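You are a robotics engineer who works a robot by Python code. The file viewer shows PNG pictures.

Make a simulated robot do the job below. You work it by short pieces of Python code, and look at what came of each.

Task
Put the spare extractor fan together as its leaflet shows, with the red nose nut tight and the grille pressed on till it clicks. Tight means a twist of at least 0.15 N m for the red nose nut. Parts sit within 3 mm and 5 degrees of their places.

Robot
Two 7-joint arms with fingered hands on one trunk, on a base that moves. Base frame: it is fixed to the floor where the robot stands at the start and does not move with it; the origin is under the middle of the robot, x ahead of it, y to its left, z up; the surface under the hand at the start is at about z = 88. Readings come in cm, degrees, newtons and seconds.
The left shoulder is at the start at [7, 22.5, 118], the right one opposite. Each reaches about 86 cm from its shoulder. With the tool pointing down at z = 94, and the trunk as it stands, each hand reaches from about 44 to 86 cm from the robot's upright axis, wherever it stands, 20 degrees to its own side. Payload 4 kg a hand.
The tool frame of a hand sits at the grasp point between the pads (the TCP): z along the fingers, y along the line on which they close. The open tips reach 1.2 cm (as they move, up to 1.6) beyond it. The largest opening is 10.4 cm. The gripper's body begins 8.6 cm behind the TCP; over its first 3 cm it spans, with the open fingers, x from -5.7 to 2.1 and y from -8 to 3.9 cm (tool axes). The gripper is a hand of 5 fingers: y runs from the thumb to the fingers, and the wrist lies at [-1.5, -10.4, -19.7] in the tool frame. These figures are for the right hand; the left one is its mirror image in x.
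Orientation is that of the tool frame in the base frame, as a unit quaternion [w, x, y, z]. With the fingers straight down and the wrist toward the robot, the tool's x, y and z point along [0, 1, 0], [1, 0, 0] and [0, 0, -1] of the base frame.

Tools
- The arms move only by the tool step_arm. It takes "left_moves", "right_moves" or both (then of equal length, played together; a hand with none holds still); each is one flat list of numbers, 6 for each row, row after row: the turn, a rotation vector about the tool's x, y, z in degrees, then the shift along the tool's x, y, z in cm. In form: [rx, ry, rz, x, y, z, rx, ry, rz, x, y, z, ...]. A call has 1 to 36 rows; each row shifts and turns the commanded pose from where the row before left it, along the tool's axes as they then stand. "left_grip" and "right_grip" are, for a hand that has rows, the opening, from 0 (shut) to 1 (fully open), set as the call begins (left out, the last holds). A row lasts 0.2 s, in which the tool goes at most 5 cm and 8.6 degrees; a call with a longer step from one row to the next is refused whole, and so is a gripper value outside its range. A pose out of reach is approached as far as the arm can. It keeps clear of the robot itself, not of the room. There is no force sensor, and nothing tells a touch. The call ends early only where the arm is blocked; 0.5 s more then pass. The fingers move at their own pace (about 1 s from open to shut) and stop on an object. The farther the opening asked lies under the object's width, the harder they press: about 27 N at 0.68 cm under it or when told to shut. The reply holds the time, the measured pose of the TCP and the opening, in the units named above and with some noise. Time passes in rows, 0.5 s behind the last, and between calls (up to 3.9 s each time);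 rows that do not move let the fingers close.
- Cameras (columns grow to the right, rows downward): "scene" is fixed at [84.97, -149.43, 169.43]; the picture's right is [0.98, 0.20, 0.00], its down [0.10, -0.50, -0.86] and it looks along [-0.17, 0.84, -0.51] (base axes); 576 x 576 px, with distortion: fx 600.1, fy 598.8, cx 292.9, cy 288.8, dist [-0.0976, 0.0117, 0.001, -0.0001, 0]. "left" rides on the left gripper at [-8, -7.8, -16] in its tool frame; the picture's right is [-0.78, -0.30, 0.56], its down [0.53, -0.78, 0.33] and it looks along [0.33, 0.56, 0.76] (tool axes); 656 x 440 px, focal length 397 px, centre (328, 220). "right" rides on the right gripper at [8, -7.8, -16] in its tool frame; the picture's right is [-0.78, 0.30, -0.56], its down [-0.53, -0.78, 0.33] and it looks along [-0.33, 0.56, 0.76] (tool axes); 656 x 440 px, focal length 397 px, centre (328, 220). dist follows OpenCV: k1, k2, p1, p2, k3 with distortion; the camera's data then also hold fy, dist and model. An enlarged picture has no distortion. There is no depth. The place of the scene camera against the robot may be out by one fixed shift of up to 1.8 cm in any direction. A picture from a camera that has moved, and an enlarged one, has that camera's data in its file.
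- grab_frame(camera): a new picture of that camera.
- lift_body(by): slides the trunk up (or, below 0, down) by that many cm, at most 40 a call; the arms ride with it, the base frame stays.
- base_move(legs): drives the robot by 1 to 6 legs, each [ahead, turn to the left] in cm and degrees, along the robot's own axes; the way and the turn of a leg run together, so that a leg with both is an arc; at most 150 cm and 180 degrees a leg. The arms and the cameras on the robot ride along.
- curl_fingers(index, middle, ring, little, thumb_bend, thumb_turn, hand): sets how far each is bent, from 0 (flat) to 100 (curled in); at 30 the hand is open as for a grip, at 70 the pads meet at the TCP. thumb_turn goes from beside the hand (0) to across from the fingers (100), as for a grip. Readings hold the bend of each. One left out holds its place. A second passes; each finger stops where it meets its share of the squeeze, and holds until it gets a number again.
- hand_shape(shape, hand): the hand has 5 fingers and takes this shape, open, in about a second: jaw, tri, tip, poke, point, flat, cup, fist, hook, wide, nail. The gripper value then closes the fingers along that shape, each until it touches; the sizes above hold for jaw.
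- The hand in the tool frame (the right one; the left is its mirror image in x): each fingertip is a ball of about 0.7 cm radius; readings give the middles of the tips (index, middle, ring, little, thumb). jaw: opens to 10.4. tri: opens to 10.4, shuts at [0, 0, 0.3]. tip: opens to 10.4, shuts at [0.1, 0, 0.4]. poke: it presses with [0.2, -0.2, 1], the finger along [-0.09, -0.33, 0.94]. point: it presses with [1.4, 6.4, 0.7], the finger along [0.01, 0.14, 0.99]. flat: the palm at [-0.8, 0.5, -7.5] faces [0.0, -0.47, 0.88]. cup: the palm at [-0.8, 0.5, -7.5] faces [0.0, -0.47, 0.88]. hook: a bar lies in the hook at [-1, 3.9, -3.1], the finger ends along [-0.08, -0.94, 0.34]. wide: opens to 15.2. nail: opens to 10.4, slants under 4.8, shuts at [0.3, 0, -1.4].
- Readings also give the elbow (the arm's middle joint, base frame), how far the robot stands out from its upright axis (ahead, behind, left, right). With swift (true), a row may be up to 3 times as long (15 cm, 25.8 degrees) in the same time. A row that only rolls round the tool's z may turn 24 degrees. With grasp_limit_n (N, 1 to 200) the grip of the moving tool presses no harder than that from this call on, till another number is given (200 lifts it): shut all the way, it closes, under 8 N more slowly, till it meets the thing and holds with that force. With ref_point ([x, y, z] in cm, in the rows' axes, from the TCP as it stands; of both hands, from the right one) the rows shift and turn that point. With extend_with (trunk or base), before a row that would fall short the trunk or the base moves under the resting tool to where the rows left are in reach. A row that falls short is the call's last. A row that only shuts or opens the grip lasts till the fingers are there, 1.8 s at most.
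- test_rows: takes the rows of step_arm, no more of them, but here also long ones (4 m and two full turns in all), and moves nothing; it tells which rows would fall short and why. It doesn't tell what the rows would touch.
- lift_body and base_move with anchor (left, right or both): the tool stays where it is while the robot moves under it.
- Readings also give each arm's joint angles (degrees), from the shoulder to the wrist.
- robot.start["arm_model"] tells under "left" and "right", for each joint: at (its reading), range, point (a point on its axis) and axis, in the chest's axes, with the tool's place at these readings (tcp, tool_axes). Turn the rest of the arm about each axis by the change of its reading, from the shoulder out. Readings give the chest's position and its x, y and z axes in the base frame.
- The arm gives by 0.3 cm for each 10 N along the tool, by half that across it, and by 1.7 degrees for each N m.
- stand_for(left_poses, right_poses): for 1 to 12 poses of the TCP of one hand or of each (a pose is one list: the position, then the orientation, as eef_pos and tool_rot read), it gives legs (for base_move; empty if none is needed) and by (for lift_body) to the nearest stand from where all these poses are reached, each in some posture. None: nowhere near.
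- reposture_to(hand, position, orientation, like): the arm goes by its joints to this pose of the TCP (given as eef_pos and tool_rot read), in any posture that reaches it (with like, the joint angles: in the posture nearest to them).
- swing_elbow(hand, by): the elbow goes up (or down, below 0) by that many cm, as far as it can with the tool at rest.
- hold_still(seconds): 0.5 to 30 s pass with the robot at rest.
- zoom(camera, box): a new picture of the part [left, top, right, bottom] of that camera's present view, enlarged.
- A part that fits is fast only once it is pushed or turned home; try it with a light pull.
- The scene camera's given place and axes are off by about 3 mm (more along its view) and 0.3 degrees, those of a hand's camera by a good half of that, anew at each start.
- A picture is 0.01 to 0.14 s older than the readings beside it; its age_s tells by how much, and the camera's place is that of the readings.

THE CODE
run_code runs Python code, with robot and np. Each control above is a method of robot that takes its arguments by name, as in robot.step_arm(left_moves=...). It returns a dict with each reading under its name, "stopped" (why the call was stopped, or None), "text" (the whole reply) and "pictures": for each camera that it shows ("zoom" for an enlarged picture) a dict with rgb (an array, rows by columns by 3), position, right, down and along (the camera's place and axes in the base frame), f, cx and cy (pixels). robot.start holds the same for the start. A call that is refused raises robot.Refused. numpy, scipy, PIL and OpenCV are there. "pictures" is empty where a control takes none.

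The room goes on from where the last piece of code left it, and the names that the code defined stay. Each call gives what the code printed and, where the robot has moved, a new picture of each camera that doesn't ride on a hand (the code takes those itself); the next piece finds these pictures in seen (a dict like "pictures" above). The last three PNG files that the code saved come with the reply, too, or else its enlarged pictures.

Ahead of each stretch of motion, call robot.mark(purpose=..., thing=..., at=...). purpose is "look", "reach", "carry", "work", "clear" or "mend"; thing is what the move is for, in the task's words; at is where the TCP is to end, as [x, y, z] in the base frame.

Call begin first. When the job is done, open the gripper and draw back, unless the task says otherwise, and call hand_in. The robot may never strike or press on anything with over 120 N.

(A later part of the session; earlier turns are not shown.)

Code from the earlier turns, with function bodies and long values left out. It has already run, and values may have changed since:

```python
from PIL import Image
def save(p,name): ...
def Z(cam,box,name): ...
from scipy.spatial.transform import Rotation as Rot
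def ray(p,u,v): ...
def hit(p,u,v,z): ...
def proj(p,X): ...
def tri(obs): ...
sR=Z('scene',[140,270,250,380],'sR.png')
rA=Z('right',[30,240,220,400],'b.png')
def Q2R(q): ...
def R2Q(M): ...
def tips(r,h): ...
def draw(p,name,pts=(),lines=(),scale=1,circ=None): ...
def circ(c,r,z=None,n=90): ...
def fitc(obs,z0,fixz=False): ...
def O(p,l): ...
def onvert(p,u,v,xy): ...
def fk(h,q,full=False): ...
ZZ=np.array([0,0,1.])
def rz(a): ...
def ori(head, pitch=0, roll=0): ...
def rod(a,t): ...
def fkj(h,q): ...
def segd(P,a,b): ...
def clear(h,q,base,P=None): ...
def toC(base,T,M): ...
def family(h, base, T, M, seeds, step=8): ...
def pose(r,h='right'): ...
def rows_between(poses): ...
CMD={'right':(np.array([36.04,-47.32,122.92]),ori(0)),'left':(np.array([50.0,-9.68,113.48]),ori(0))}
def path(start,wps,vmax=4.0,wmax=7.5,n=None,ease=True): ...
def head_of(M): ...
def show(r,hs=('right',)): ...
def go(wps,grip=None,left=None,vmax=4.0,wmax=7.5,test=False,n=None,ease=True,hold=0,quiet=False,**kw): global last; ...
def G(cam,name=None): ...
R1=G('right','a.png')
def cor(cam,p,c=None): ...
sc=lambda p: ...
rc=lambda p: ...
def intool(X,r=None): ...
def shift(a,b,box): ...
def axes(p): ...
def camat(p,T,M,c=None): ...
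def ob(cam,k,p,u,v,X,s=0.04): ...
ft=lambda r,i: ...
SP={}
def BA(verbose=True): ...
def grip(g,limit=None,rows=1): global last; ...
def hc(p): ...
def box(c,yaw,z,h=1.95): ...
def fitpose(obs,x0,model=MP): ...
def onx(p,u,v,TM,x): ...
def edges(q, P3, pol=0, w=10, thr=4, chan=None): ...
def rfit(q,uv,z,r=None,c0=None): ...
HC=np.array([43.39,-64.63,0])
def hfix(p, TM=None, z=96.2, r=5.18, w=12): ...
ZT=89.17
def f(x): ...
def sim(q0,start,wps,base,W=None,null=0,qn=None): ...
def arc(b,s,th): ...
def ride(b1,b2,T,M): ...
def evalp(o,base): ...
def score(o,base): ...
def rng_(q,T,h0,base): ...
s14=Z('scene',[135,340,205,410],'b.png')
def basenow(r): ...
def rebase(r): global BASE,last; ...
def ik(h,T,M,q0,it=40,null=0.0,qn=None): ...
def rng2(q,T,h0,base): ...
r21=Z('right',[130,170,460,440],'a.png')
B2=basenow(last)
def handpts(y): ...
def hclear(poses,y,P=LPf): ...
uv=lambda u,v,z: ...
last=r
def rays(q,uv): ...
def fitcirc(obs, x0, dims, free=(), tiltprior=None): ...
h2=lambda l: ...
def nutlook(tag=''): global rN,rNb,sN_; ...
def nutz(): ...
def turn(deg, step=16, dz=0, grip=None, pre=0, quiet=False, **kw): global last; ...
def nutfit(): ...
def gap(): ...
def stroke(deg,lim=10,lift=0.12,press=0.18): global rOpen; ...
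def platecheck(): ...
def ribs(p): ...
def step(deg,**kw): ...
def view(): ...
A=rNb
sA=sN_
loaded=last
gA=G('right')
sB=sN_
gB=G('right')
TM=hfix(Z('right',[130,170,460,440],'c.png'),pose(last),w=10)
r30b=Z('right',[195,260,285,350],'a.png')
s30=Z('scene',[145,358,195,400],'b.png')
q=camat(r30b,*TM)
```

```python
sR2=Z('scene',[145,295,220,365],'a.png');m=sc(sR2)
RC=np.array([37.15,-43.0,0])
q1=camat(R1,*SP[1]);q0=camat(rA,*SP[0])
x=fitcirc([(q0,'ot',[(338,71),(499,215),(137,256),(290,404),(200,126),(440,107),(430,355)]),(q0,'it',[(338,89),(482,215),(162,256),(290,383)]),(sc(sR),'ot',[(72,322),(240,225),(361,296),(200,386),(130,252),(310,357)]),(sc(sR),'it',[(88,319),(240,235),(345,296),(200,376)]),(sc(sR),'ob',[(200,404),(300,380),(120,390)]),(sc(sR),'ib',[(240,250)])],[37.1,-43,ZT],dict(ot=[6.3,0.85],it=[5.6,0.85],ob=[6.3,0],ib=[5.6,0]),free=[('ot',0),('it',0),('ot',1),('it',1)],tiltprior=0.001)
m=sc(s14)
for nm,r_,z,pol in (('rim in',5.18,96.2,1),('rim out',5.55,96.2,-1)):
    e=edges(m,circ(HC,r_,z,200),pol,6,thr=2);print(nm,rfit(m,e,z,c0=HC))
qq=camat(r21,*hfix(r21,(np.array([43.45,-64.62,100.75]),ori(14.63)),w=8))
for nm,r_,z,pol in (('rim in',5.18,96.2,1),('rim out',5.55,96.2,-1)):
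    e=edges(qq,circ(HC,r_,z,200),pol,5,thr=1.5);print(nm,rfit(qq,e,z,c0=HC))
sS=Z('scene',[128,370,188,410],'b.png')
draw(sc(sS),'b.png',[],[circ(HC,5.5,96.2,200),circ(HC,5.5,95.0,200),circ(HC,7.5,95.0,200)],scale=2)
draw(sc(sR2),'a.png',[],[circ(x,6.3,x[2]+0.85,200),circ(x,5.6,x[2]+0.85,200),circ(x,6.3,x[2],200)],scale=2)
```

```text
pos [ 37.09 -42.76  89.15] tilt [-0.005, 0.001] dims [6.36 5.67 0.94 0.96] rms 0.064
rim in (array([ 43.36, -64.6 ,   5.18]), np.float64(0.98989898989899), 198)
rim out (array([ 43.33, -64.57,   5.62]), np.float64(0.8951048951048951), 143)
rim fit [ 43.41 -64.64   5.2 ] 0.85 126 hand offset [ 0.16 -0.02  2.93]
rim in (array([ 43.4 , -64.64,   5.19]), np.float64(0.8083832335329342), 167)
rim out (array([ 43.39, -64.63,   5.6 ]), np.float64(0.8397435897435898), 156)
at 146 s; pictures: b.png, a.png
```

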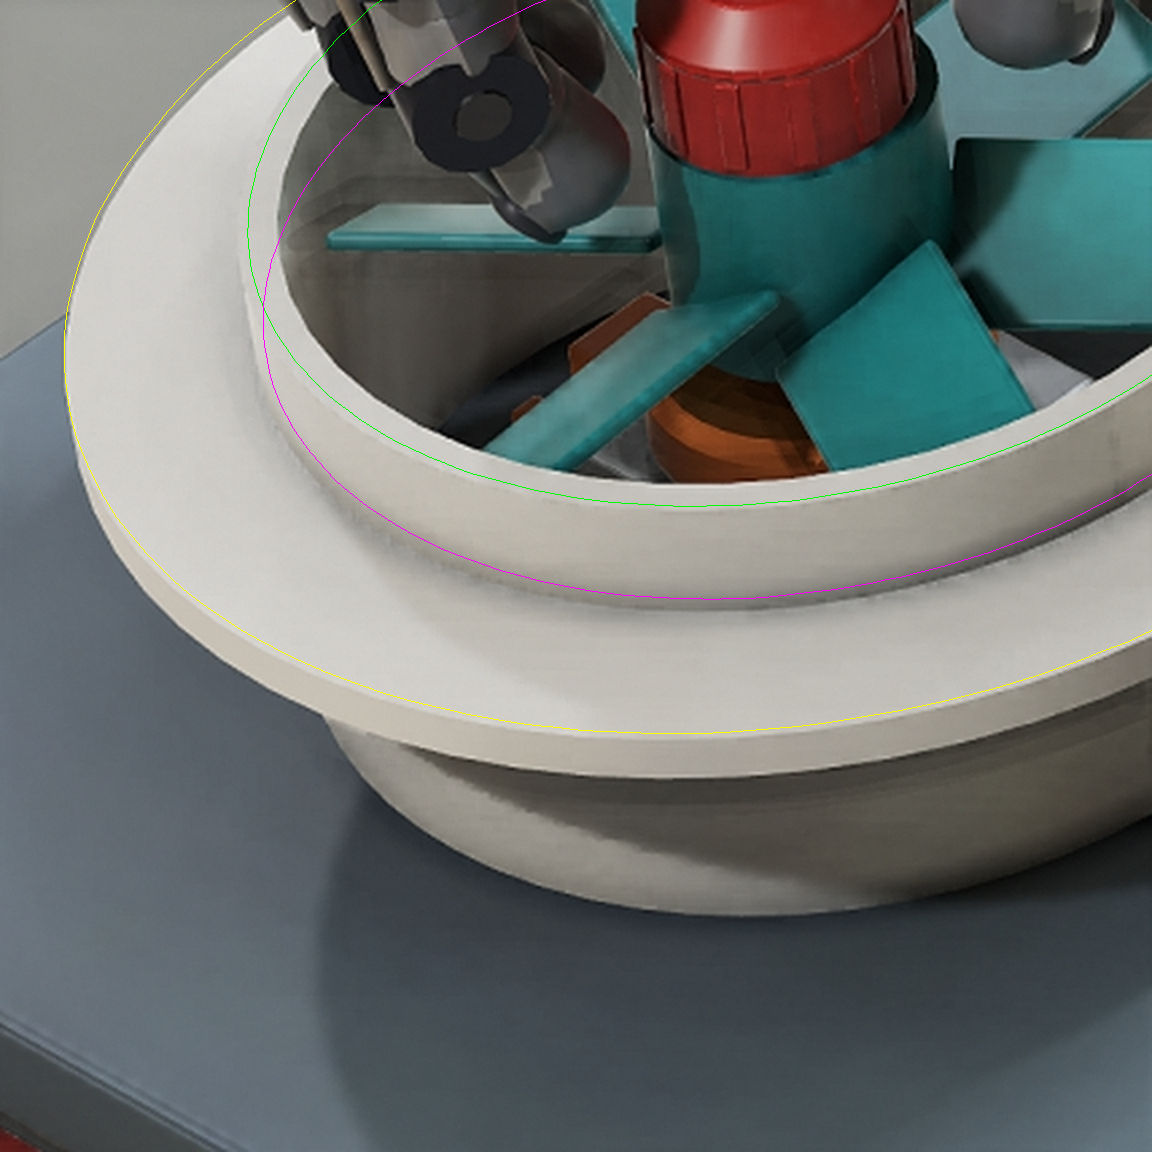

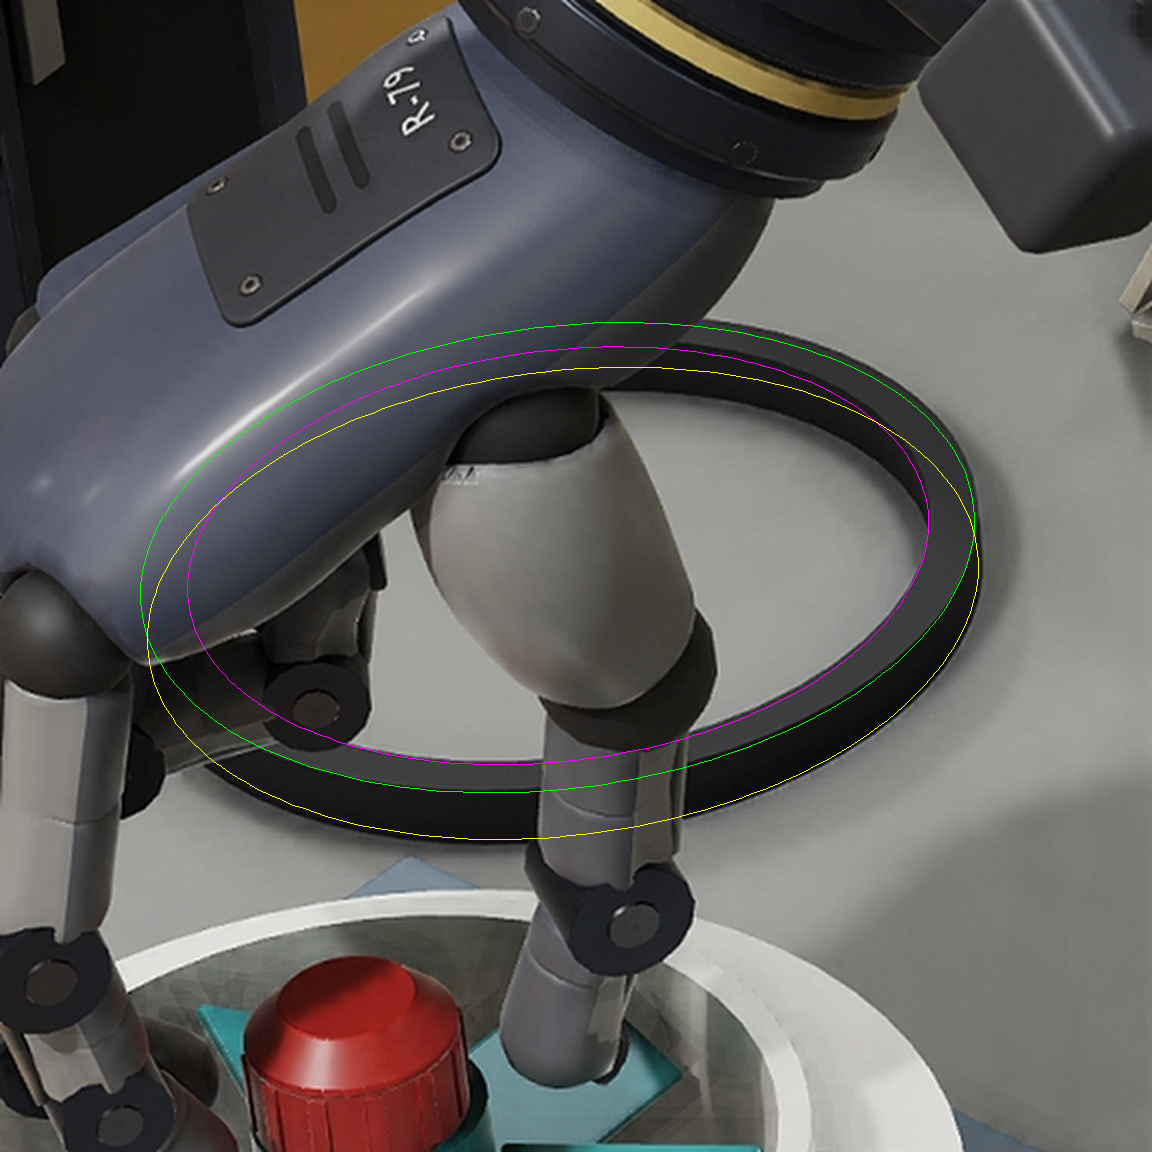

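```python
RC=np.array([37.1,-42.8,0]);Mr=ori(-10);T=CMD['right'][0]
w=[(np.r_[T[:2],101.5],ori(-140)),(np.r_[T[:2]+[-2,5],104],ori(-90)),(RC+[0,-3,101],ori(-25)),(RC+[0,0,97],Mr)]
print(hclear(path(CMD['right'],w),3)[::3]);go(w+[(RC+[0,0,89.5],Mr)],test=True)
robot.mark(purpose='reach',thing='ring',at=[37.1,-42.8,89.8])
r=go(w,wmax=8.4)
r=robot.hand_shape(shape='wide',hand='right');last=r;show(r)
r31=G('right','a.png');s31=Z('scene',[120,255,240,375],'b.png')
draw(camat(r31,*pose(last)),'a.png',[],[circ(RC,6.35,ZT+.95),circ(RC,5.67,ZT+.95)],scale=2)
```

```text
[22.6, 21.8, 16.3, 12.5, 13.2, 16.1, 10.8]
22 every row is in reach
right fingertips at the last pose, as now bent (base frame): [[39.5, -42.4, 89.0], [39.2, -44.2, 89.0], [35.9, -45.2, 95.1], [35.6, -46.3, 95.7], [34.5, -42.5, 89.1]]
t 150.0 stopped None
right [ 37.06 -42.77  96.81] head -9.66 zaxis [-0.002, -0.007, -1.0] dev [-0.04  0.03 -0.19] [-0.4   0.12  0.34] open 3.37
  q [89.2, 109.4, -106.7, 135.8, 57.2, -45.1, 33.6] elbow [-3.11, -47.95, 123.39]
  tips [[0.89, 2.36, 0.45], [-0.84, 2.41, 0.41], [-2.5, -0.64, -5.48], [-3.57, -0.78, -6.18], [0.02, -2.52, 0.28]] bend [57.0, 57.0, 95.0, 96.0, 58.0, 100.0]
t 150.9 stopped None
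right [ 37.07 -42.78  96.84] head -9.82 zaxis [-0.002, -0.004, -1.0] dev [-0.03  0.02 -0.16] [-0.24  0.1   0.18] open 15.08
  q [89.2, 109.4, -106.7, 135.7, 57.3, -45.1, 33.7] elbow [-3.36, -47.75, 123.77]
  tips [[0.6, 8.2, -1.43], [-1.09, 7.9, -1.02], [-2.88, 7.47, -1.11], [-4.68, 6.79, -2.83], [-0.15, -8.19, -1.23]] bend [15.0, 19.0, 19.0, 16.0, 3.0, 100.0]
at 151 s; pictures: scene, b.png, a.png
```

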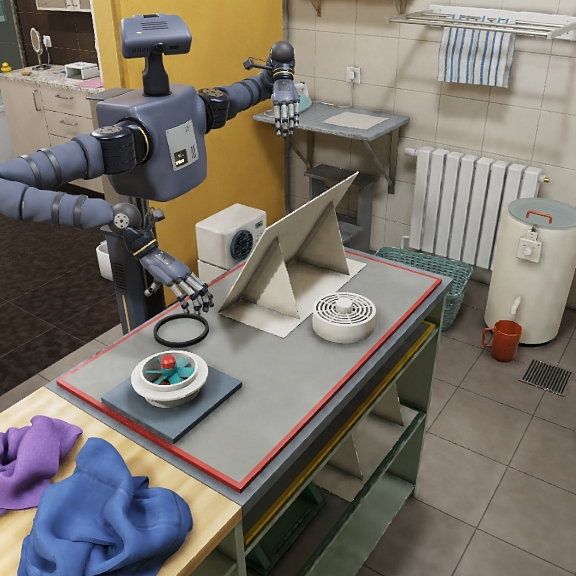

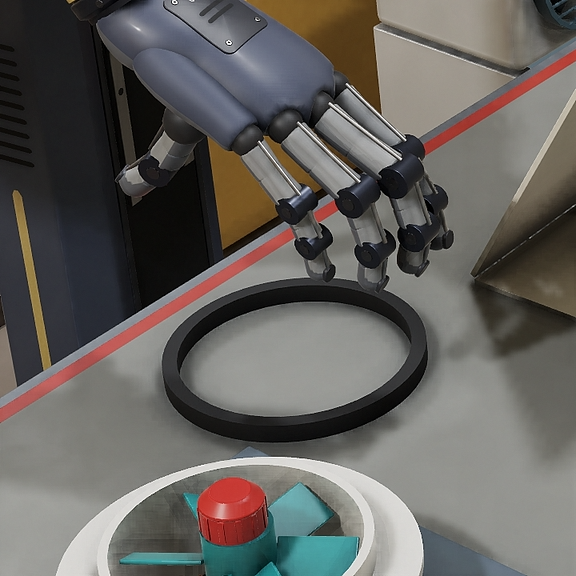

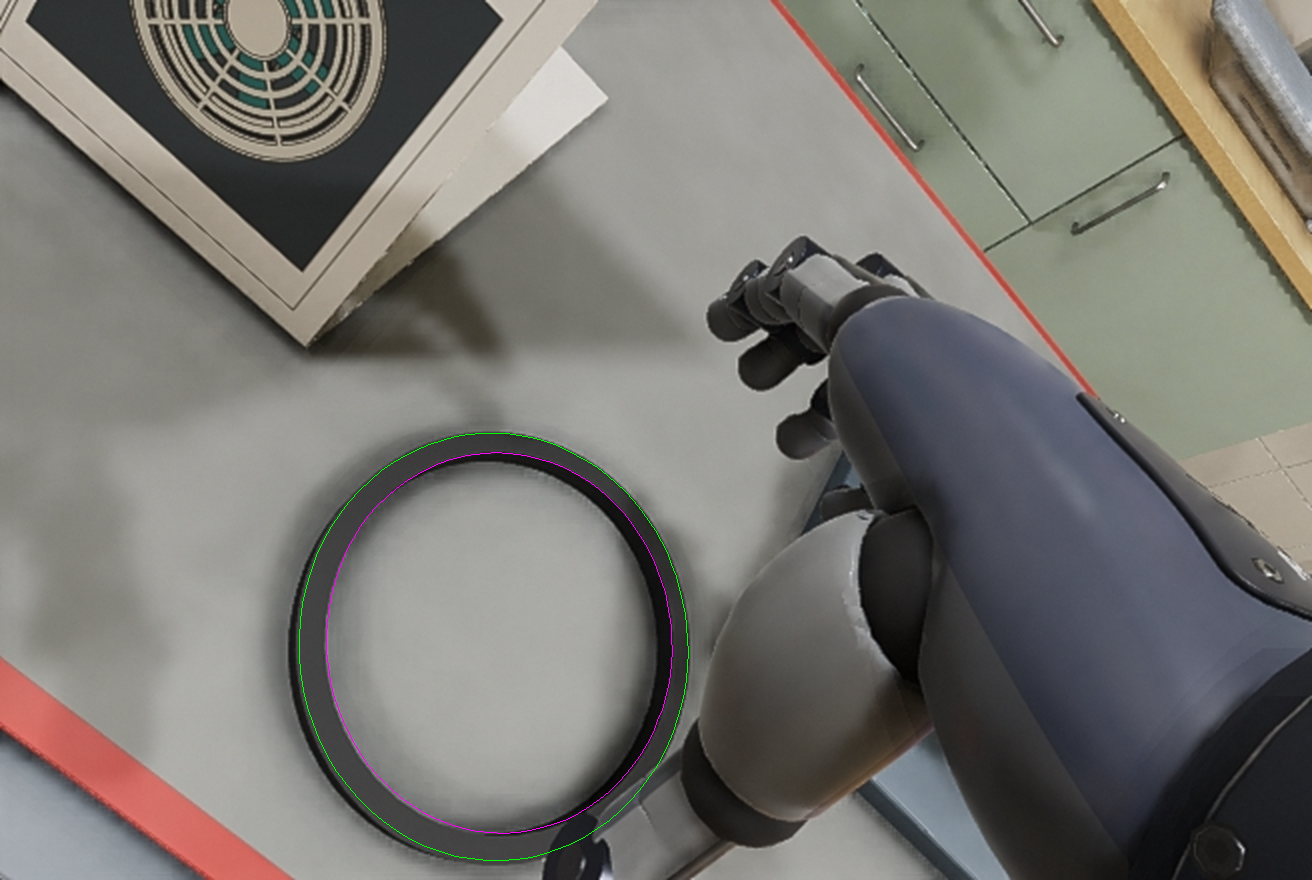

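```python
tg=RC-Mr@[-0.3,0,0]
r=go([(tg+[0,0,91.3],Mr)],grip=0.885,vmax=2,grasp_limit_n=8)
r32=G('right','a.png');s32=Z('scene',[130,285,230,385],'b.png')
draw(camat(r32,*pose(last)),'a.png',[],[circ(RC,6.35,ZT+.95),circ(RC,5.67,ZT+.95)],scale=2)
print(tips(last,'right')-RC-[0,0,ZT],np.linalg.norm((tips(last,'right')-RC)[:,:2],axis=1))
```

```text
t 152.4 stopped None
right [ 37.1  -42.69  91.17] head -9.82 zaxis [-0.002, -0.004, -1.0] dev [-0.05 -0.19 -0.13] [-0.24  0.1   0.18] open 13.45
  q [89.3, 104.9, -119.2, 132.0, 42.0, -37.5, 44.2] elbow [-1.35, -48.64, 123.4]
  tips [[0.61, 7.27, -0.75], [-1.08, 7.51, -0.63], [-2.91, 7.52, -0.87], [-4.3, 6.89, -2.8], [-0.04, -7.49, -0.79]] bend [22.0, 21.0, 20.0, 13.0, 0.0, 100.0]
[[ 7.27 -0.53  2.74]
 [ 7.22 -2.23  2.63]
 [ 6.92 -4.04  2.87]
 [ 6.06 -5.29  4.81]
 [-7.39  1.35  2.8 ]] [7.29 7.55 8.01 8.04 7.51]
at 152 s; pictures: scene, b.png, a.png
```

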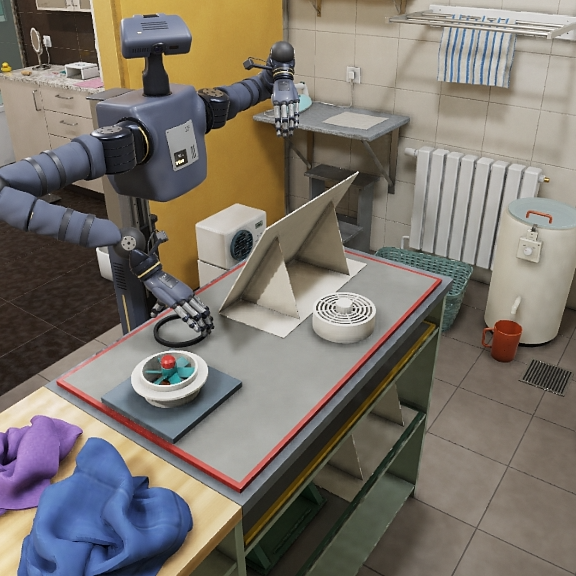

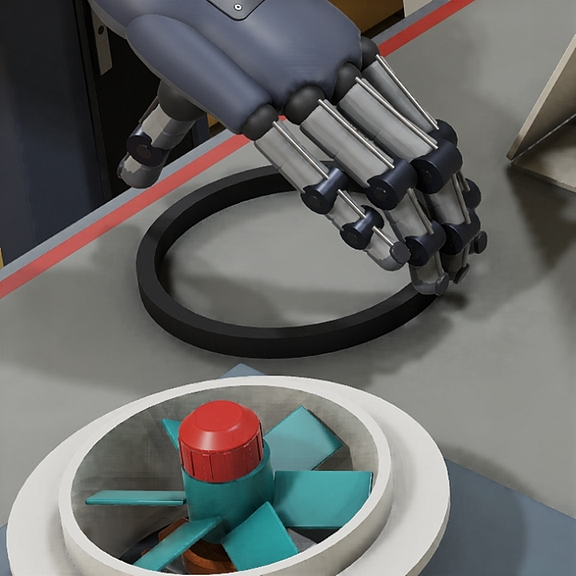

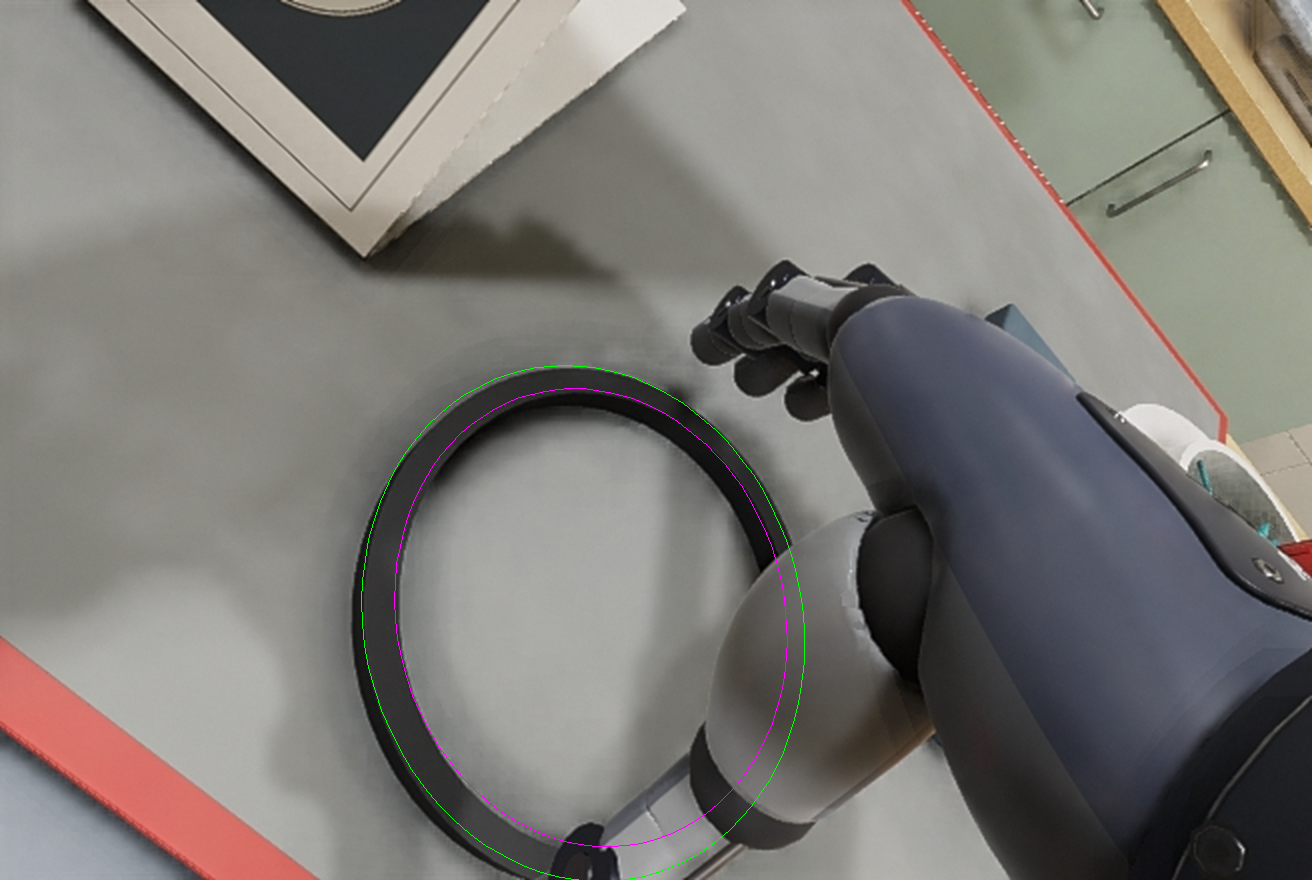

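```python
s33=Z('scene',[140,290,175,325],'a.png');s34=Z('scene',[185,305,220,340],'b.png')
draw(sc(s33),'a.png',tips(last,'right')[[4]],circ=0.8,scale=1.5)
draw(sc(s34),'b.png',tips(last,'right')[:4],circ=0.65,scale=1.5)
```

```text
at 152 s; pictures: a.png, b.png
```

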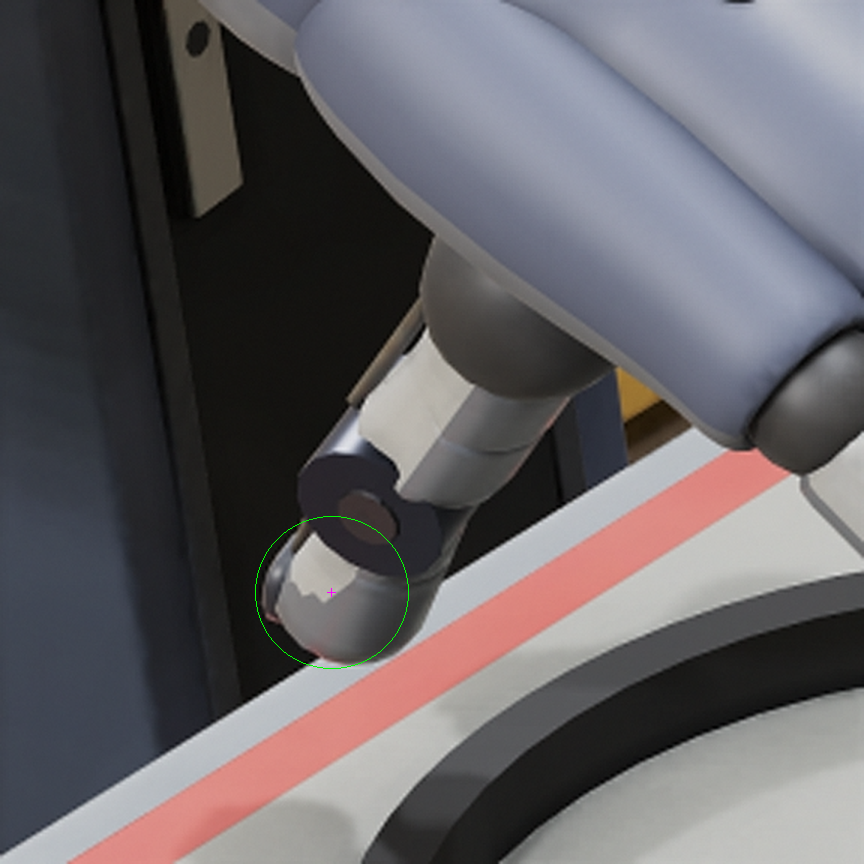

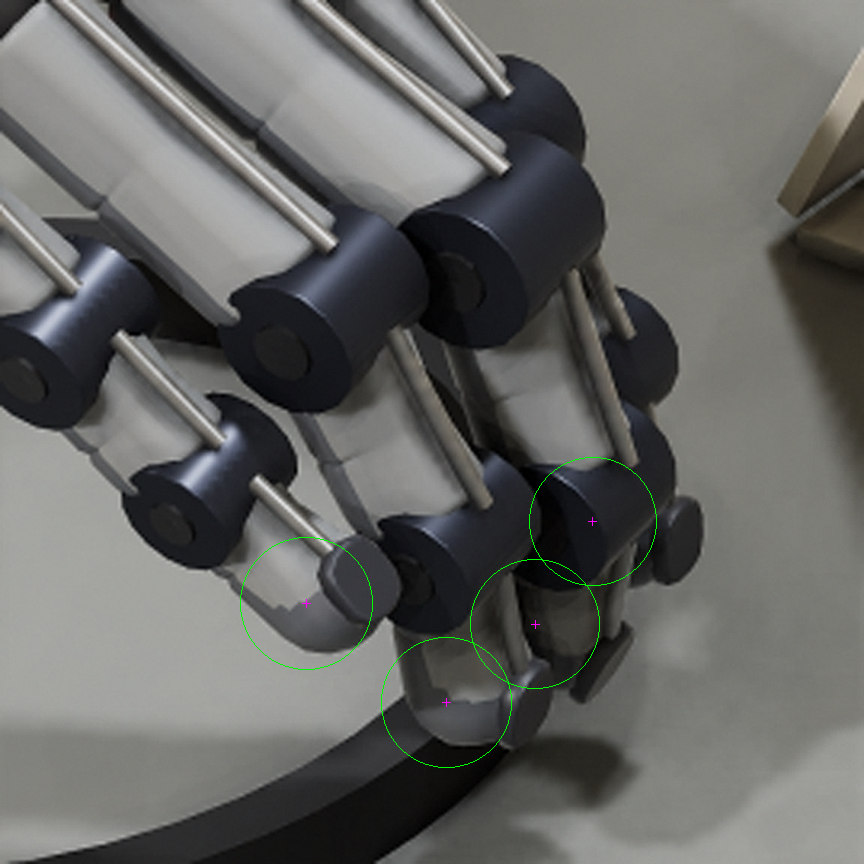

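```python
m=sc(s33);TMl=pose(last)
sh=np.array([22/1.5,0])  # the scene reads about 2 mm to the right here
for n,u,v,x in [('IP',369,516,-0.99),('MCP',520,293,-0.04),('tip',353,588,-0.04)]: print(n,onx(m,u/1.5-sh[0],v/1.5,TMl,x))
m=sc(s34)
for n,u,v,x in [('ring DIP',408,580,-3.7),('ring PIP',281,352,-3.7),('mid DIP',548,535,-1.9),('mid PIP',455,283,-1.95)]: print(n,onx(m,u/1.5-sh[0],v/1.5,TMl,x))
```

```text
IP [-0.99 -6.45 -2.56]
MCP [-0.04 -4.91 -5.09]
tip [-0.04 -7.49 -0.84]
ring DIP [-3.7   7.45 -2.83]
ring PIP [-3.7   6.25 -5.23]
mid DIP [-1.9   7.99 -2.36]
mid PIP [-1.95  7.21 -5.2 ]
at 152 s; pictures: none, as the robot has not moved
```

```python
r=go([(tg+[0.05,0,89.55],Mr)],n=3,quiet=True)
print(tips(last,'right')-RC-[0,0,ZT])
r=grip(0.0,8)
r33=G('right','a.png');s33=Z('scene',[130,285,230,385],'b.png')
draw(camat(r33,*pose(last)),'a.png',[],[circ(RC,6.35,ZT+.95),circ(RC,5.67,ZT+.95)],scale=2)
print(tips(last,'right')-RC-[0,0,ZT],np.linalg.norm((tips(last,'right')-RC)[:,:2],axis=1))
```

```text
[[ 7.44 -0.45  1.05]
 [ 7.39 -2.15  0.94]
 [ 7.09 -3.96  1.18]
 [ 6.23 -5.21  3.12]
 [-7.22  1.43  1.11]]
t 154.4 stopped None
right [ 37.28 -42.76  89.83] head -9.65 zaxis [0.013, -0.01, -1.0] dev [ 0.08 -0.26  0.28] [-0.56 -0.76  0.34] open 12.4
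  q [89.2, 103.4, -122.5, 130.5, 36.2, -34.9, 48.7] elbow [-0.25, -49.13, 123.21]
  tips [[0.61, 6.68, -0.25], [-1.09, 6.89, 0.02], [-2.84, 6.37, -0.12], [-4.24, 5.2, -1.65], [0.11, -7.28, -0.68]] bend [26.0, 24.0, 28.0, 36.0, 0.0, 100.0]
[[ 6.86 -0.48  1.  ]
 [ 6.79 -2.19  0.75]
 [ 5.98 -3.83  0.89]
 [ 4.57 -5.    2.42]
 [-6.99  1.38  1.23]] [6.88 7.13 7.1  6.77 7.12]
at 154 s; pictures: scene, b.png, a.png
```

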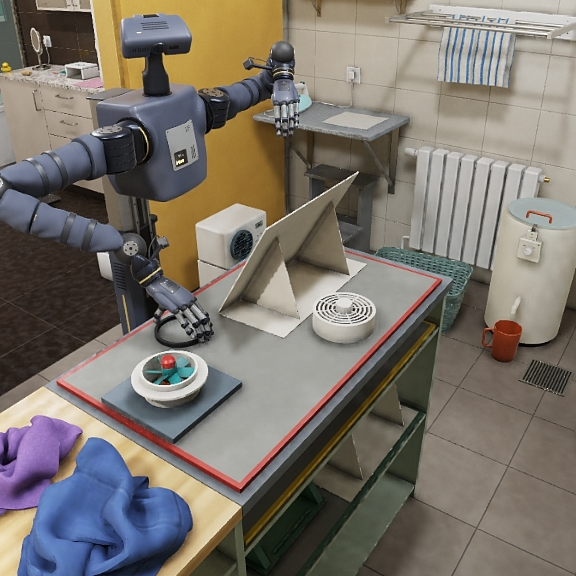

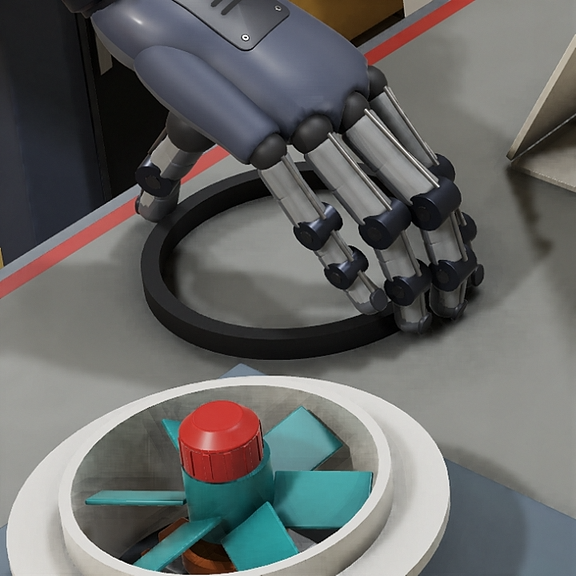

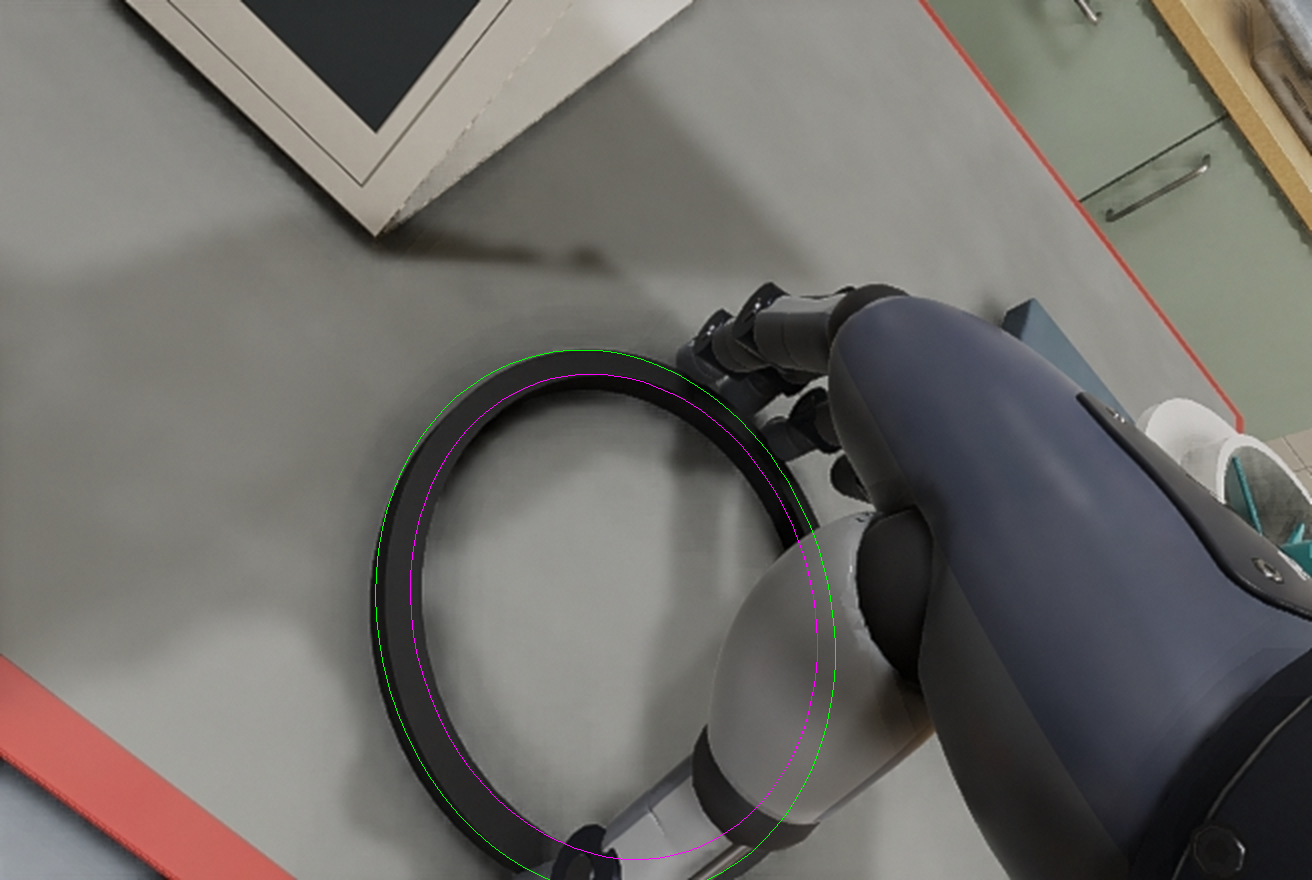

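```python
Mr2=ori(-10,-1.9);T=CMD['right'][0]
r=go([(T+[0,0,-0.15],Mr2)],n=2,ease=False)
print(tips(last,'right')-RC-[0,0,ZT])
r34=G('right')
robot.mark(purpose='carry',thing='ring',at=[43.4,-64.6,95.3])
r=go([(T+[0,0,2.6],Mr2)],n=4)
r35=G('right','a.png');s35=Z('scene',[130,275,230,375],'b.png')
Image.fromarray(np.vstack([r34['rgb'],r35['rgb']]).astype(np.uint8)).save('a.png')
```

```text
t 155.3 stopped None
right [ 37.3  -42.68  89.6 ] head -9.64 zaxis [0.048, -0.017, -0.999] dev [ 0.1  -0.18  0.2 ] [-0.65 -0.89  0.34] open 12.45
  q [89.9, 104.5, -124.5, 130.9, 31.6, -32.9, 51.6] elbow [-0.58, -48.81, 122.84]
  tips [[0.61, 6.68, -0.25], [-1.19, 6.71, 0.17], [-2.81, 6.48, -0.14], [-4.21, 3.92, -1.23], [-0.06, -7.43, -0.76]] bend [26.0, 26.0, 27.0, 46.0, 0.0, 100.0]
[[ 6.87 -0.39  1.01]
 [ 6.62 -2.18  0.61]
 [ 6.1  -3.73  0.92]
 [ 3.29 -4.67  1.89]
 [-7.16  1.32  0.82]]
t 156.5 stopped None
right [ 37.03 -42.69  91.93] head -9.90 zaxis [0.031, -0.008, -0.999] dev [-0.17 -0.19 -0.22] [-0.15  0.12  0.09] open 11.79
  q [87.9, 106.5, -117.4, 133.0, 41.0, -36.3, 44.6] elbow [-1.75, -48.56, 123.38]
  tips [[0.7, 6.72, -0.3], [-1.11, 6.75, 0.04], [-2.78, 6.26, -0.05], [-4.36, 5.69, -1.87], [0.02, -7.04, -0.46]] bend [26.0, 26.0, 28.0, 31.0, 0.0, 93.0]
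at 157 s; pictures: scene, b.png, a.png
```

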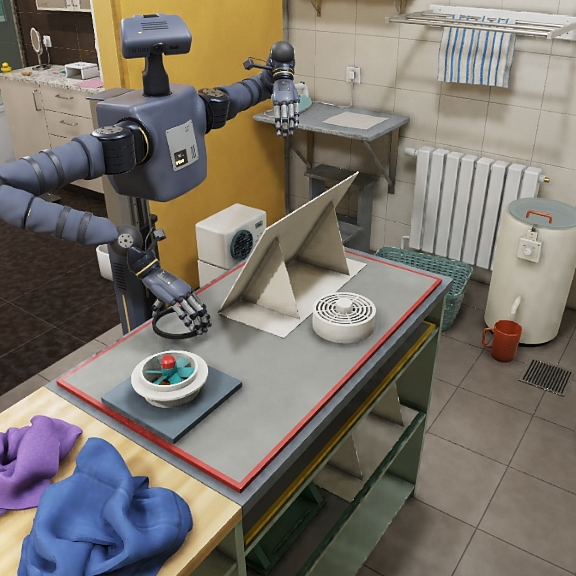

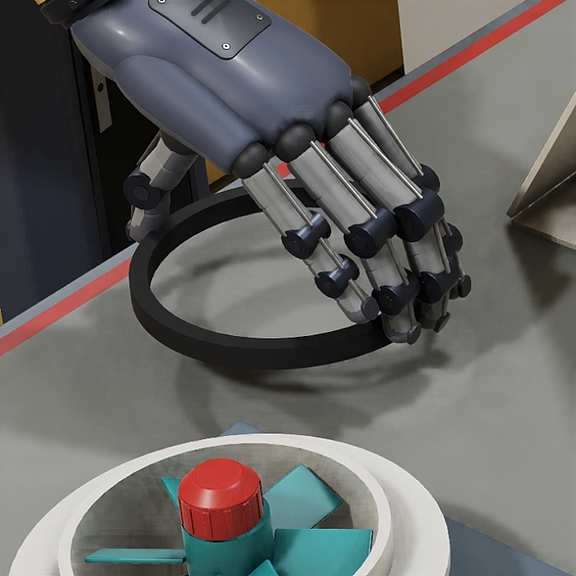

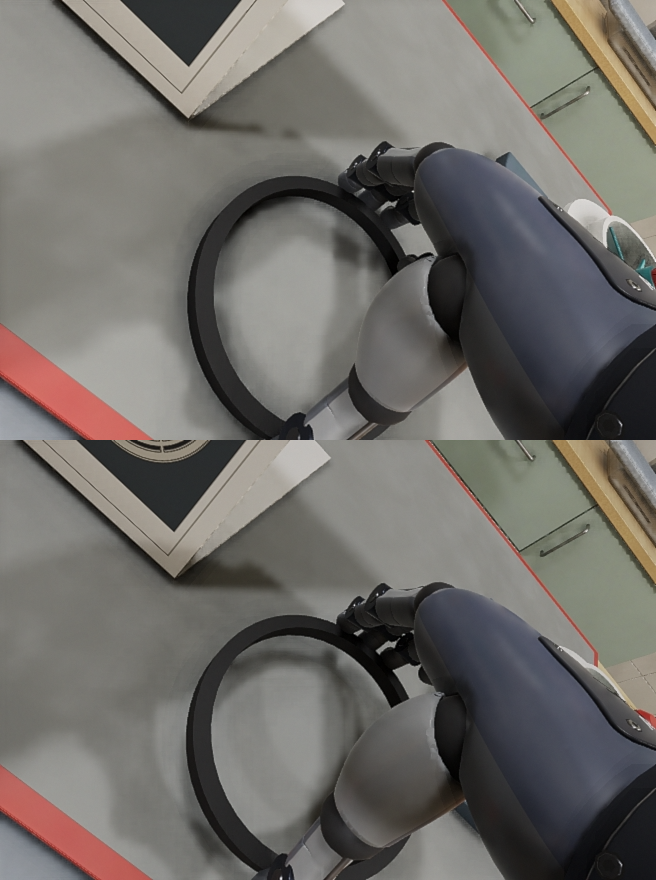

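```python
r35=Z('right',[150,160,450,440],'a.png');s35=Z('scene',[145,290,215,360],'b.png')
from PIL import ImageEnhance
def bright(p,name,s=2,g=0.55):
    a=(np.asarray(p['rgb'],float)/255)**g*255;Image.fromarray(a.astype(np.uint8)).resize((a.shape[1]*s,a.shape[0]*s),Image.LANCZOS).save(name)
bright(r35,'a.png');bright(s35,'b.png')
```

```text
at 157 s; pictures: a.png, b.png
```

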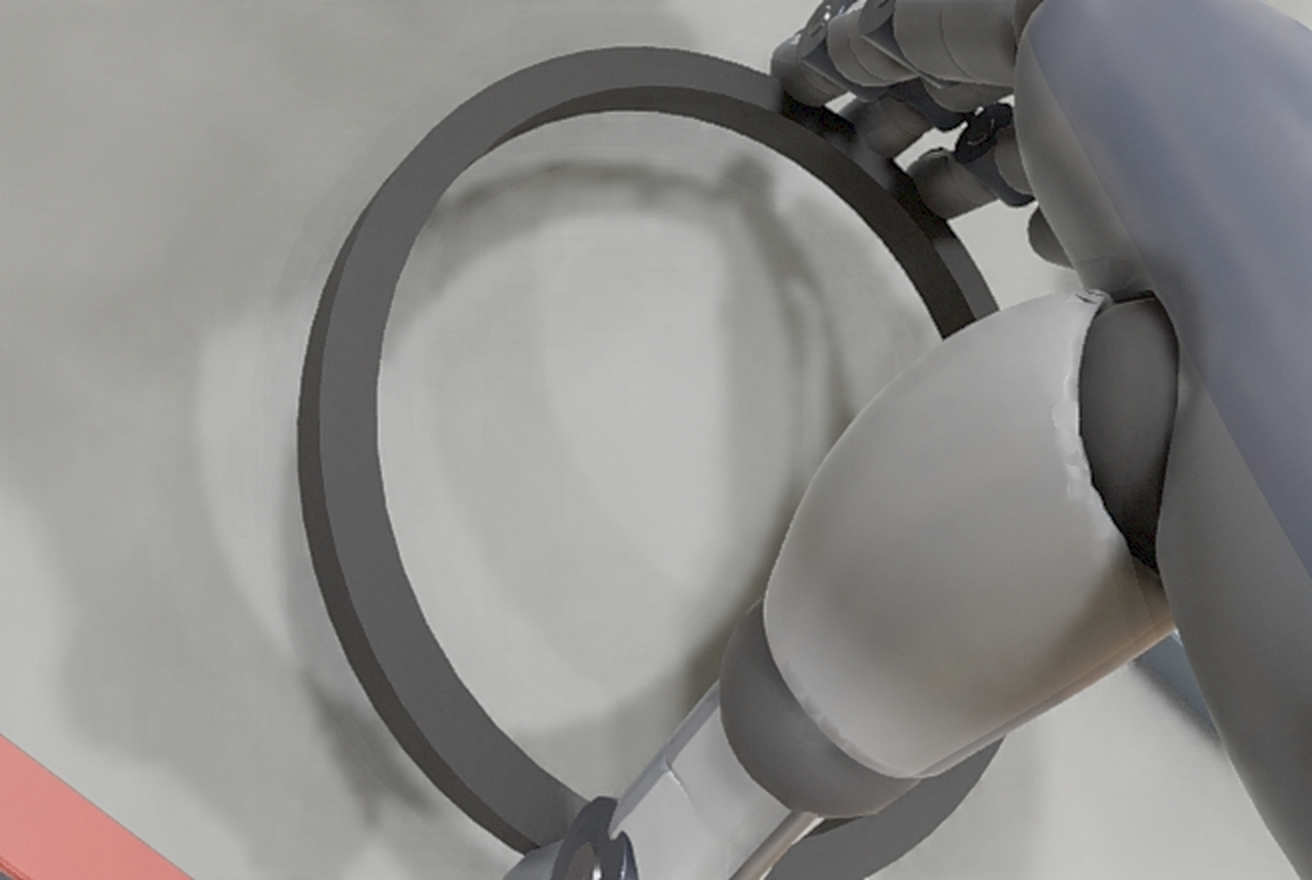

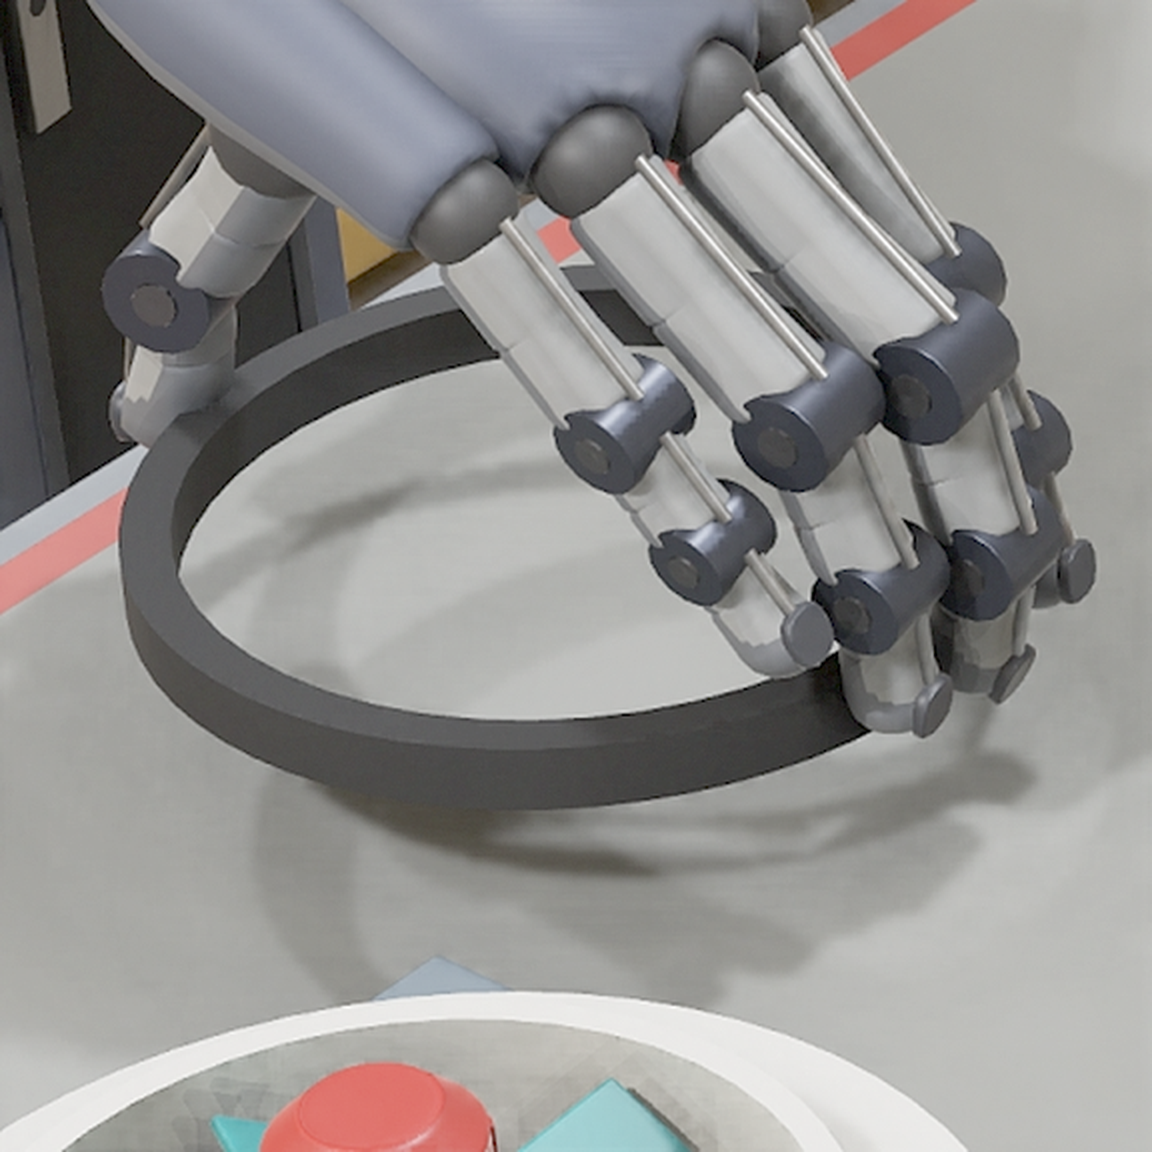

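```python
q=camat(r35,*pose(last));m=sc(s35)
RD=dict(ot=[6.36,0.95],it=[5.67,0.95],ob=[6.36,0],ib=[5.67,0])
RHAND=lambda q:[(q,'ot',h2([(640,46),(500,82),(400,170),(320,430),(340,580),(440,750),(770,78),(997,310),(1000,742),(900,858)])),(q,'it',h2([(650,86),(450,183),(377,420),(400,580),(500,730),(780,115),(975,320)])),(q,'ob',h2([(298,440),(315,570),(420,765),(520,850)])),(q,'ib',h2([(640,111),(780,150),(880,235),(943,338)]))]
x=fitcirc(RHAND(q)+[(m,'ot',h2([(119,545),(200,675),(500,750),(700,727),(300,334),(440,287),(580,266)])),(m,'it',h2([(172,535),(300,679),(520,721),(700,700),(300,359),(450,312)])),(m,'ob',h2([(200,735),(500,810),(700,785),(860,733)])),(m,'ib',h2([(300,420),(450,367)]))],[37,-42.8,91.7],RD,free=[('ot',0),('it',0),('ot',1),('it',1)])
T,M=pose(last);ax=np.array([x[3],x[4],1]);print('in tool',(x[:3]-T)@M,np.round(ax@M,3).tolist())
```

```text
pos [ 36.96 -42.96  91.39] tilt [0.01, 0.029] dims [6.37 5.68 0.95 0.95] rms 0.057
in tool [-0.28 -0.04  0.54] [0.028, 0.037, -0.999]
at 157 s; pictures: none, as the robot has not moved
```

```python
def level(M,ax):
    a=np.array(ax,float);a/=np.linalg.norm(a);v=np.cross(a,ZZ);return Rot.from_rotvec(v).as_matrix()@M
ringT=(x[:3]-T)@M
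Mr3=level(CMD['right'][1],ax);devp=np.array([-0.05,-0.1,-0.15])
tg=HC+[0,0,96.7]-Mr3@ringT-devp*[1,0,1];print(tg)
w=[(RC+[0.3,-1.2,99.5],Mr3),(RC+[2,-7,102],Mr3),(np.r_[tg[:2]+[-0.3,1],101.5],Mr3),(np.r_[tg[:2],99.3],Mr3),(tg,Mr3)]
r=go(w,vmax=3.2)
r36=Z('right',[150,160,450,440],'a.png');s36=Z('scene',[122,335,217,410],'b.png')
bright(r36,'a.png',g=0.7);bright(s36,'b.png',g=0.7)
```

```text
[ 43.5  -64.38  97.4 ]
t 159.3 stopped None
right [ 43.31 -64.4   97.25] head -9.93 zaxis [0.043, 0.02, -0.999] dev [-0.19 -0.02 -0.15] [-0.18  0.01  0.12] open 11.9
  q [87.0, 94.1, -100.4, 85.6, 105.9, -39.2, -20.3] elbow [4.58, -51.05, 123.86]
  tips [[0.74, 6.62, -0.2], [-1.09, 6.59, 0.1], [-2.72, 6.26, -0.2], [-4.36, 5.69, -1.87], [-0.06, -7.03, -0.42]] bend [27.0, 26.0, 28.0, 31.0, 0.0, 90.0]
at 159 s; pictures: scene, a.png, b.png
```

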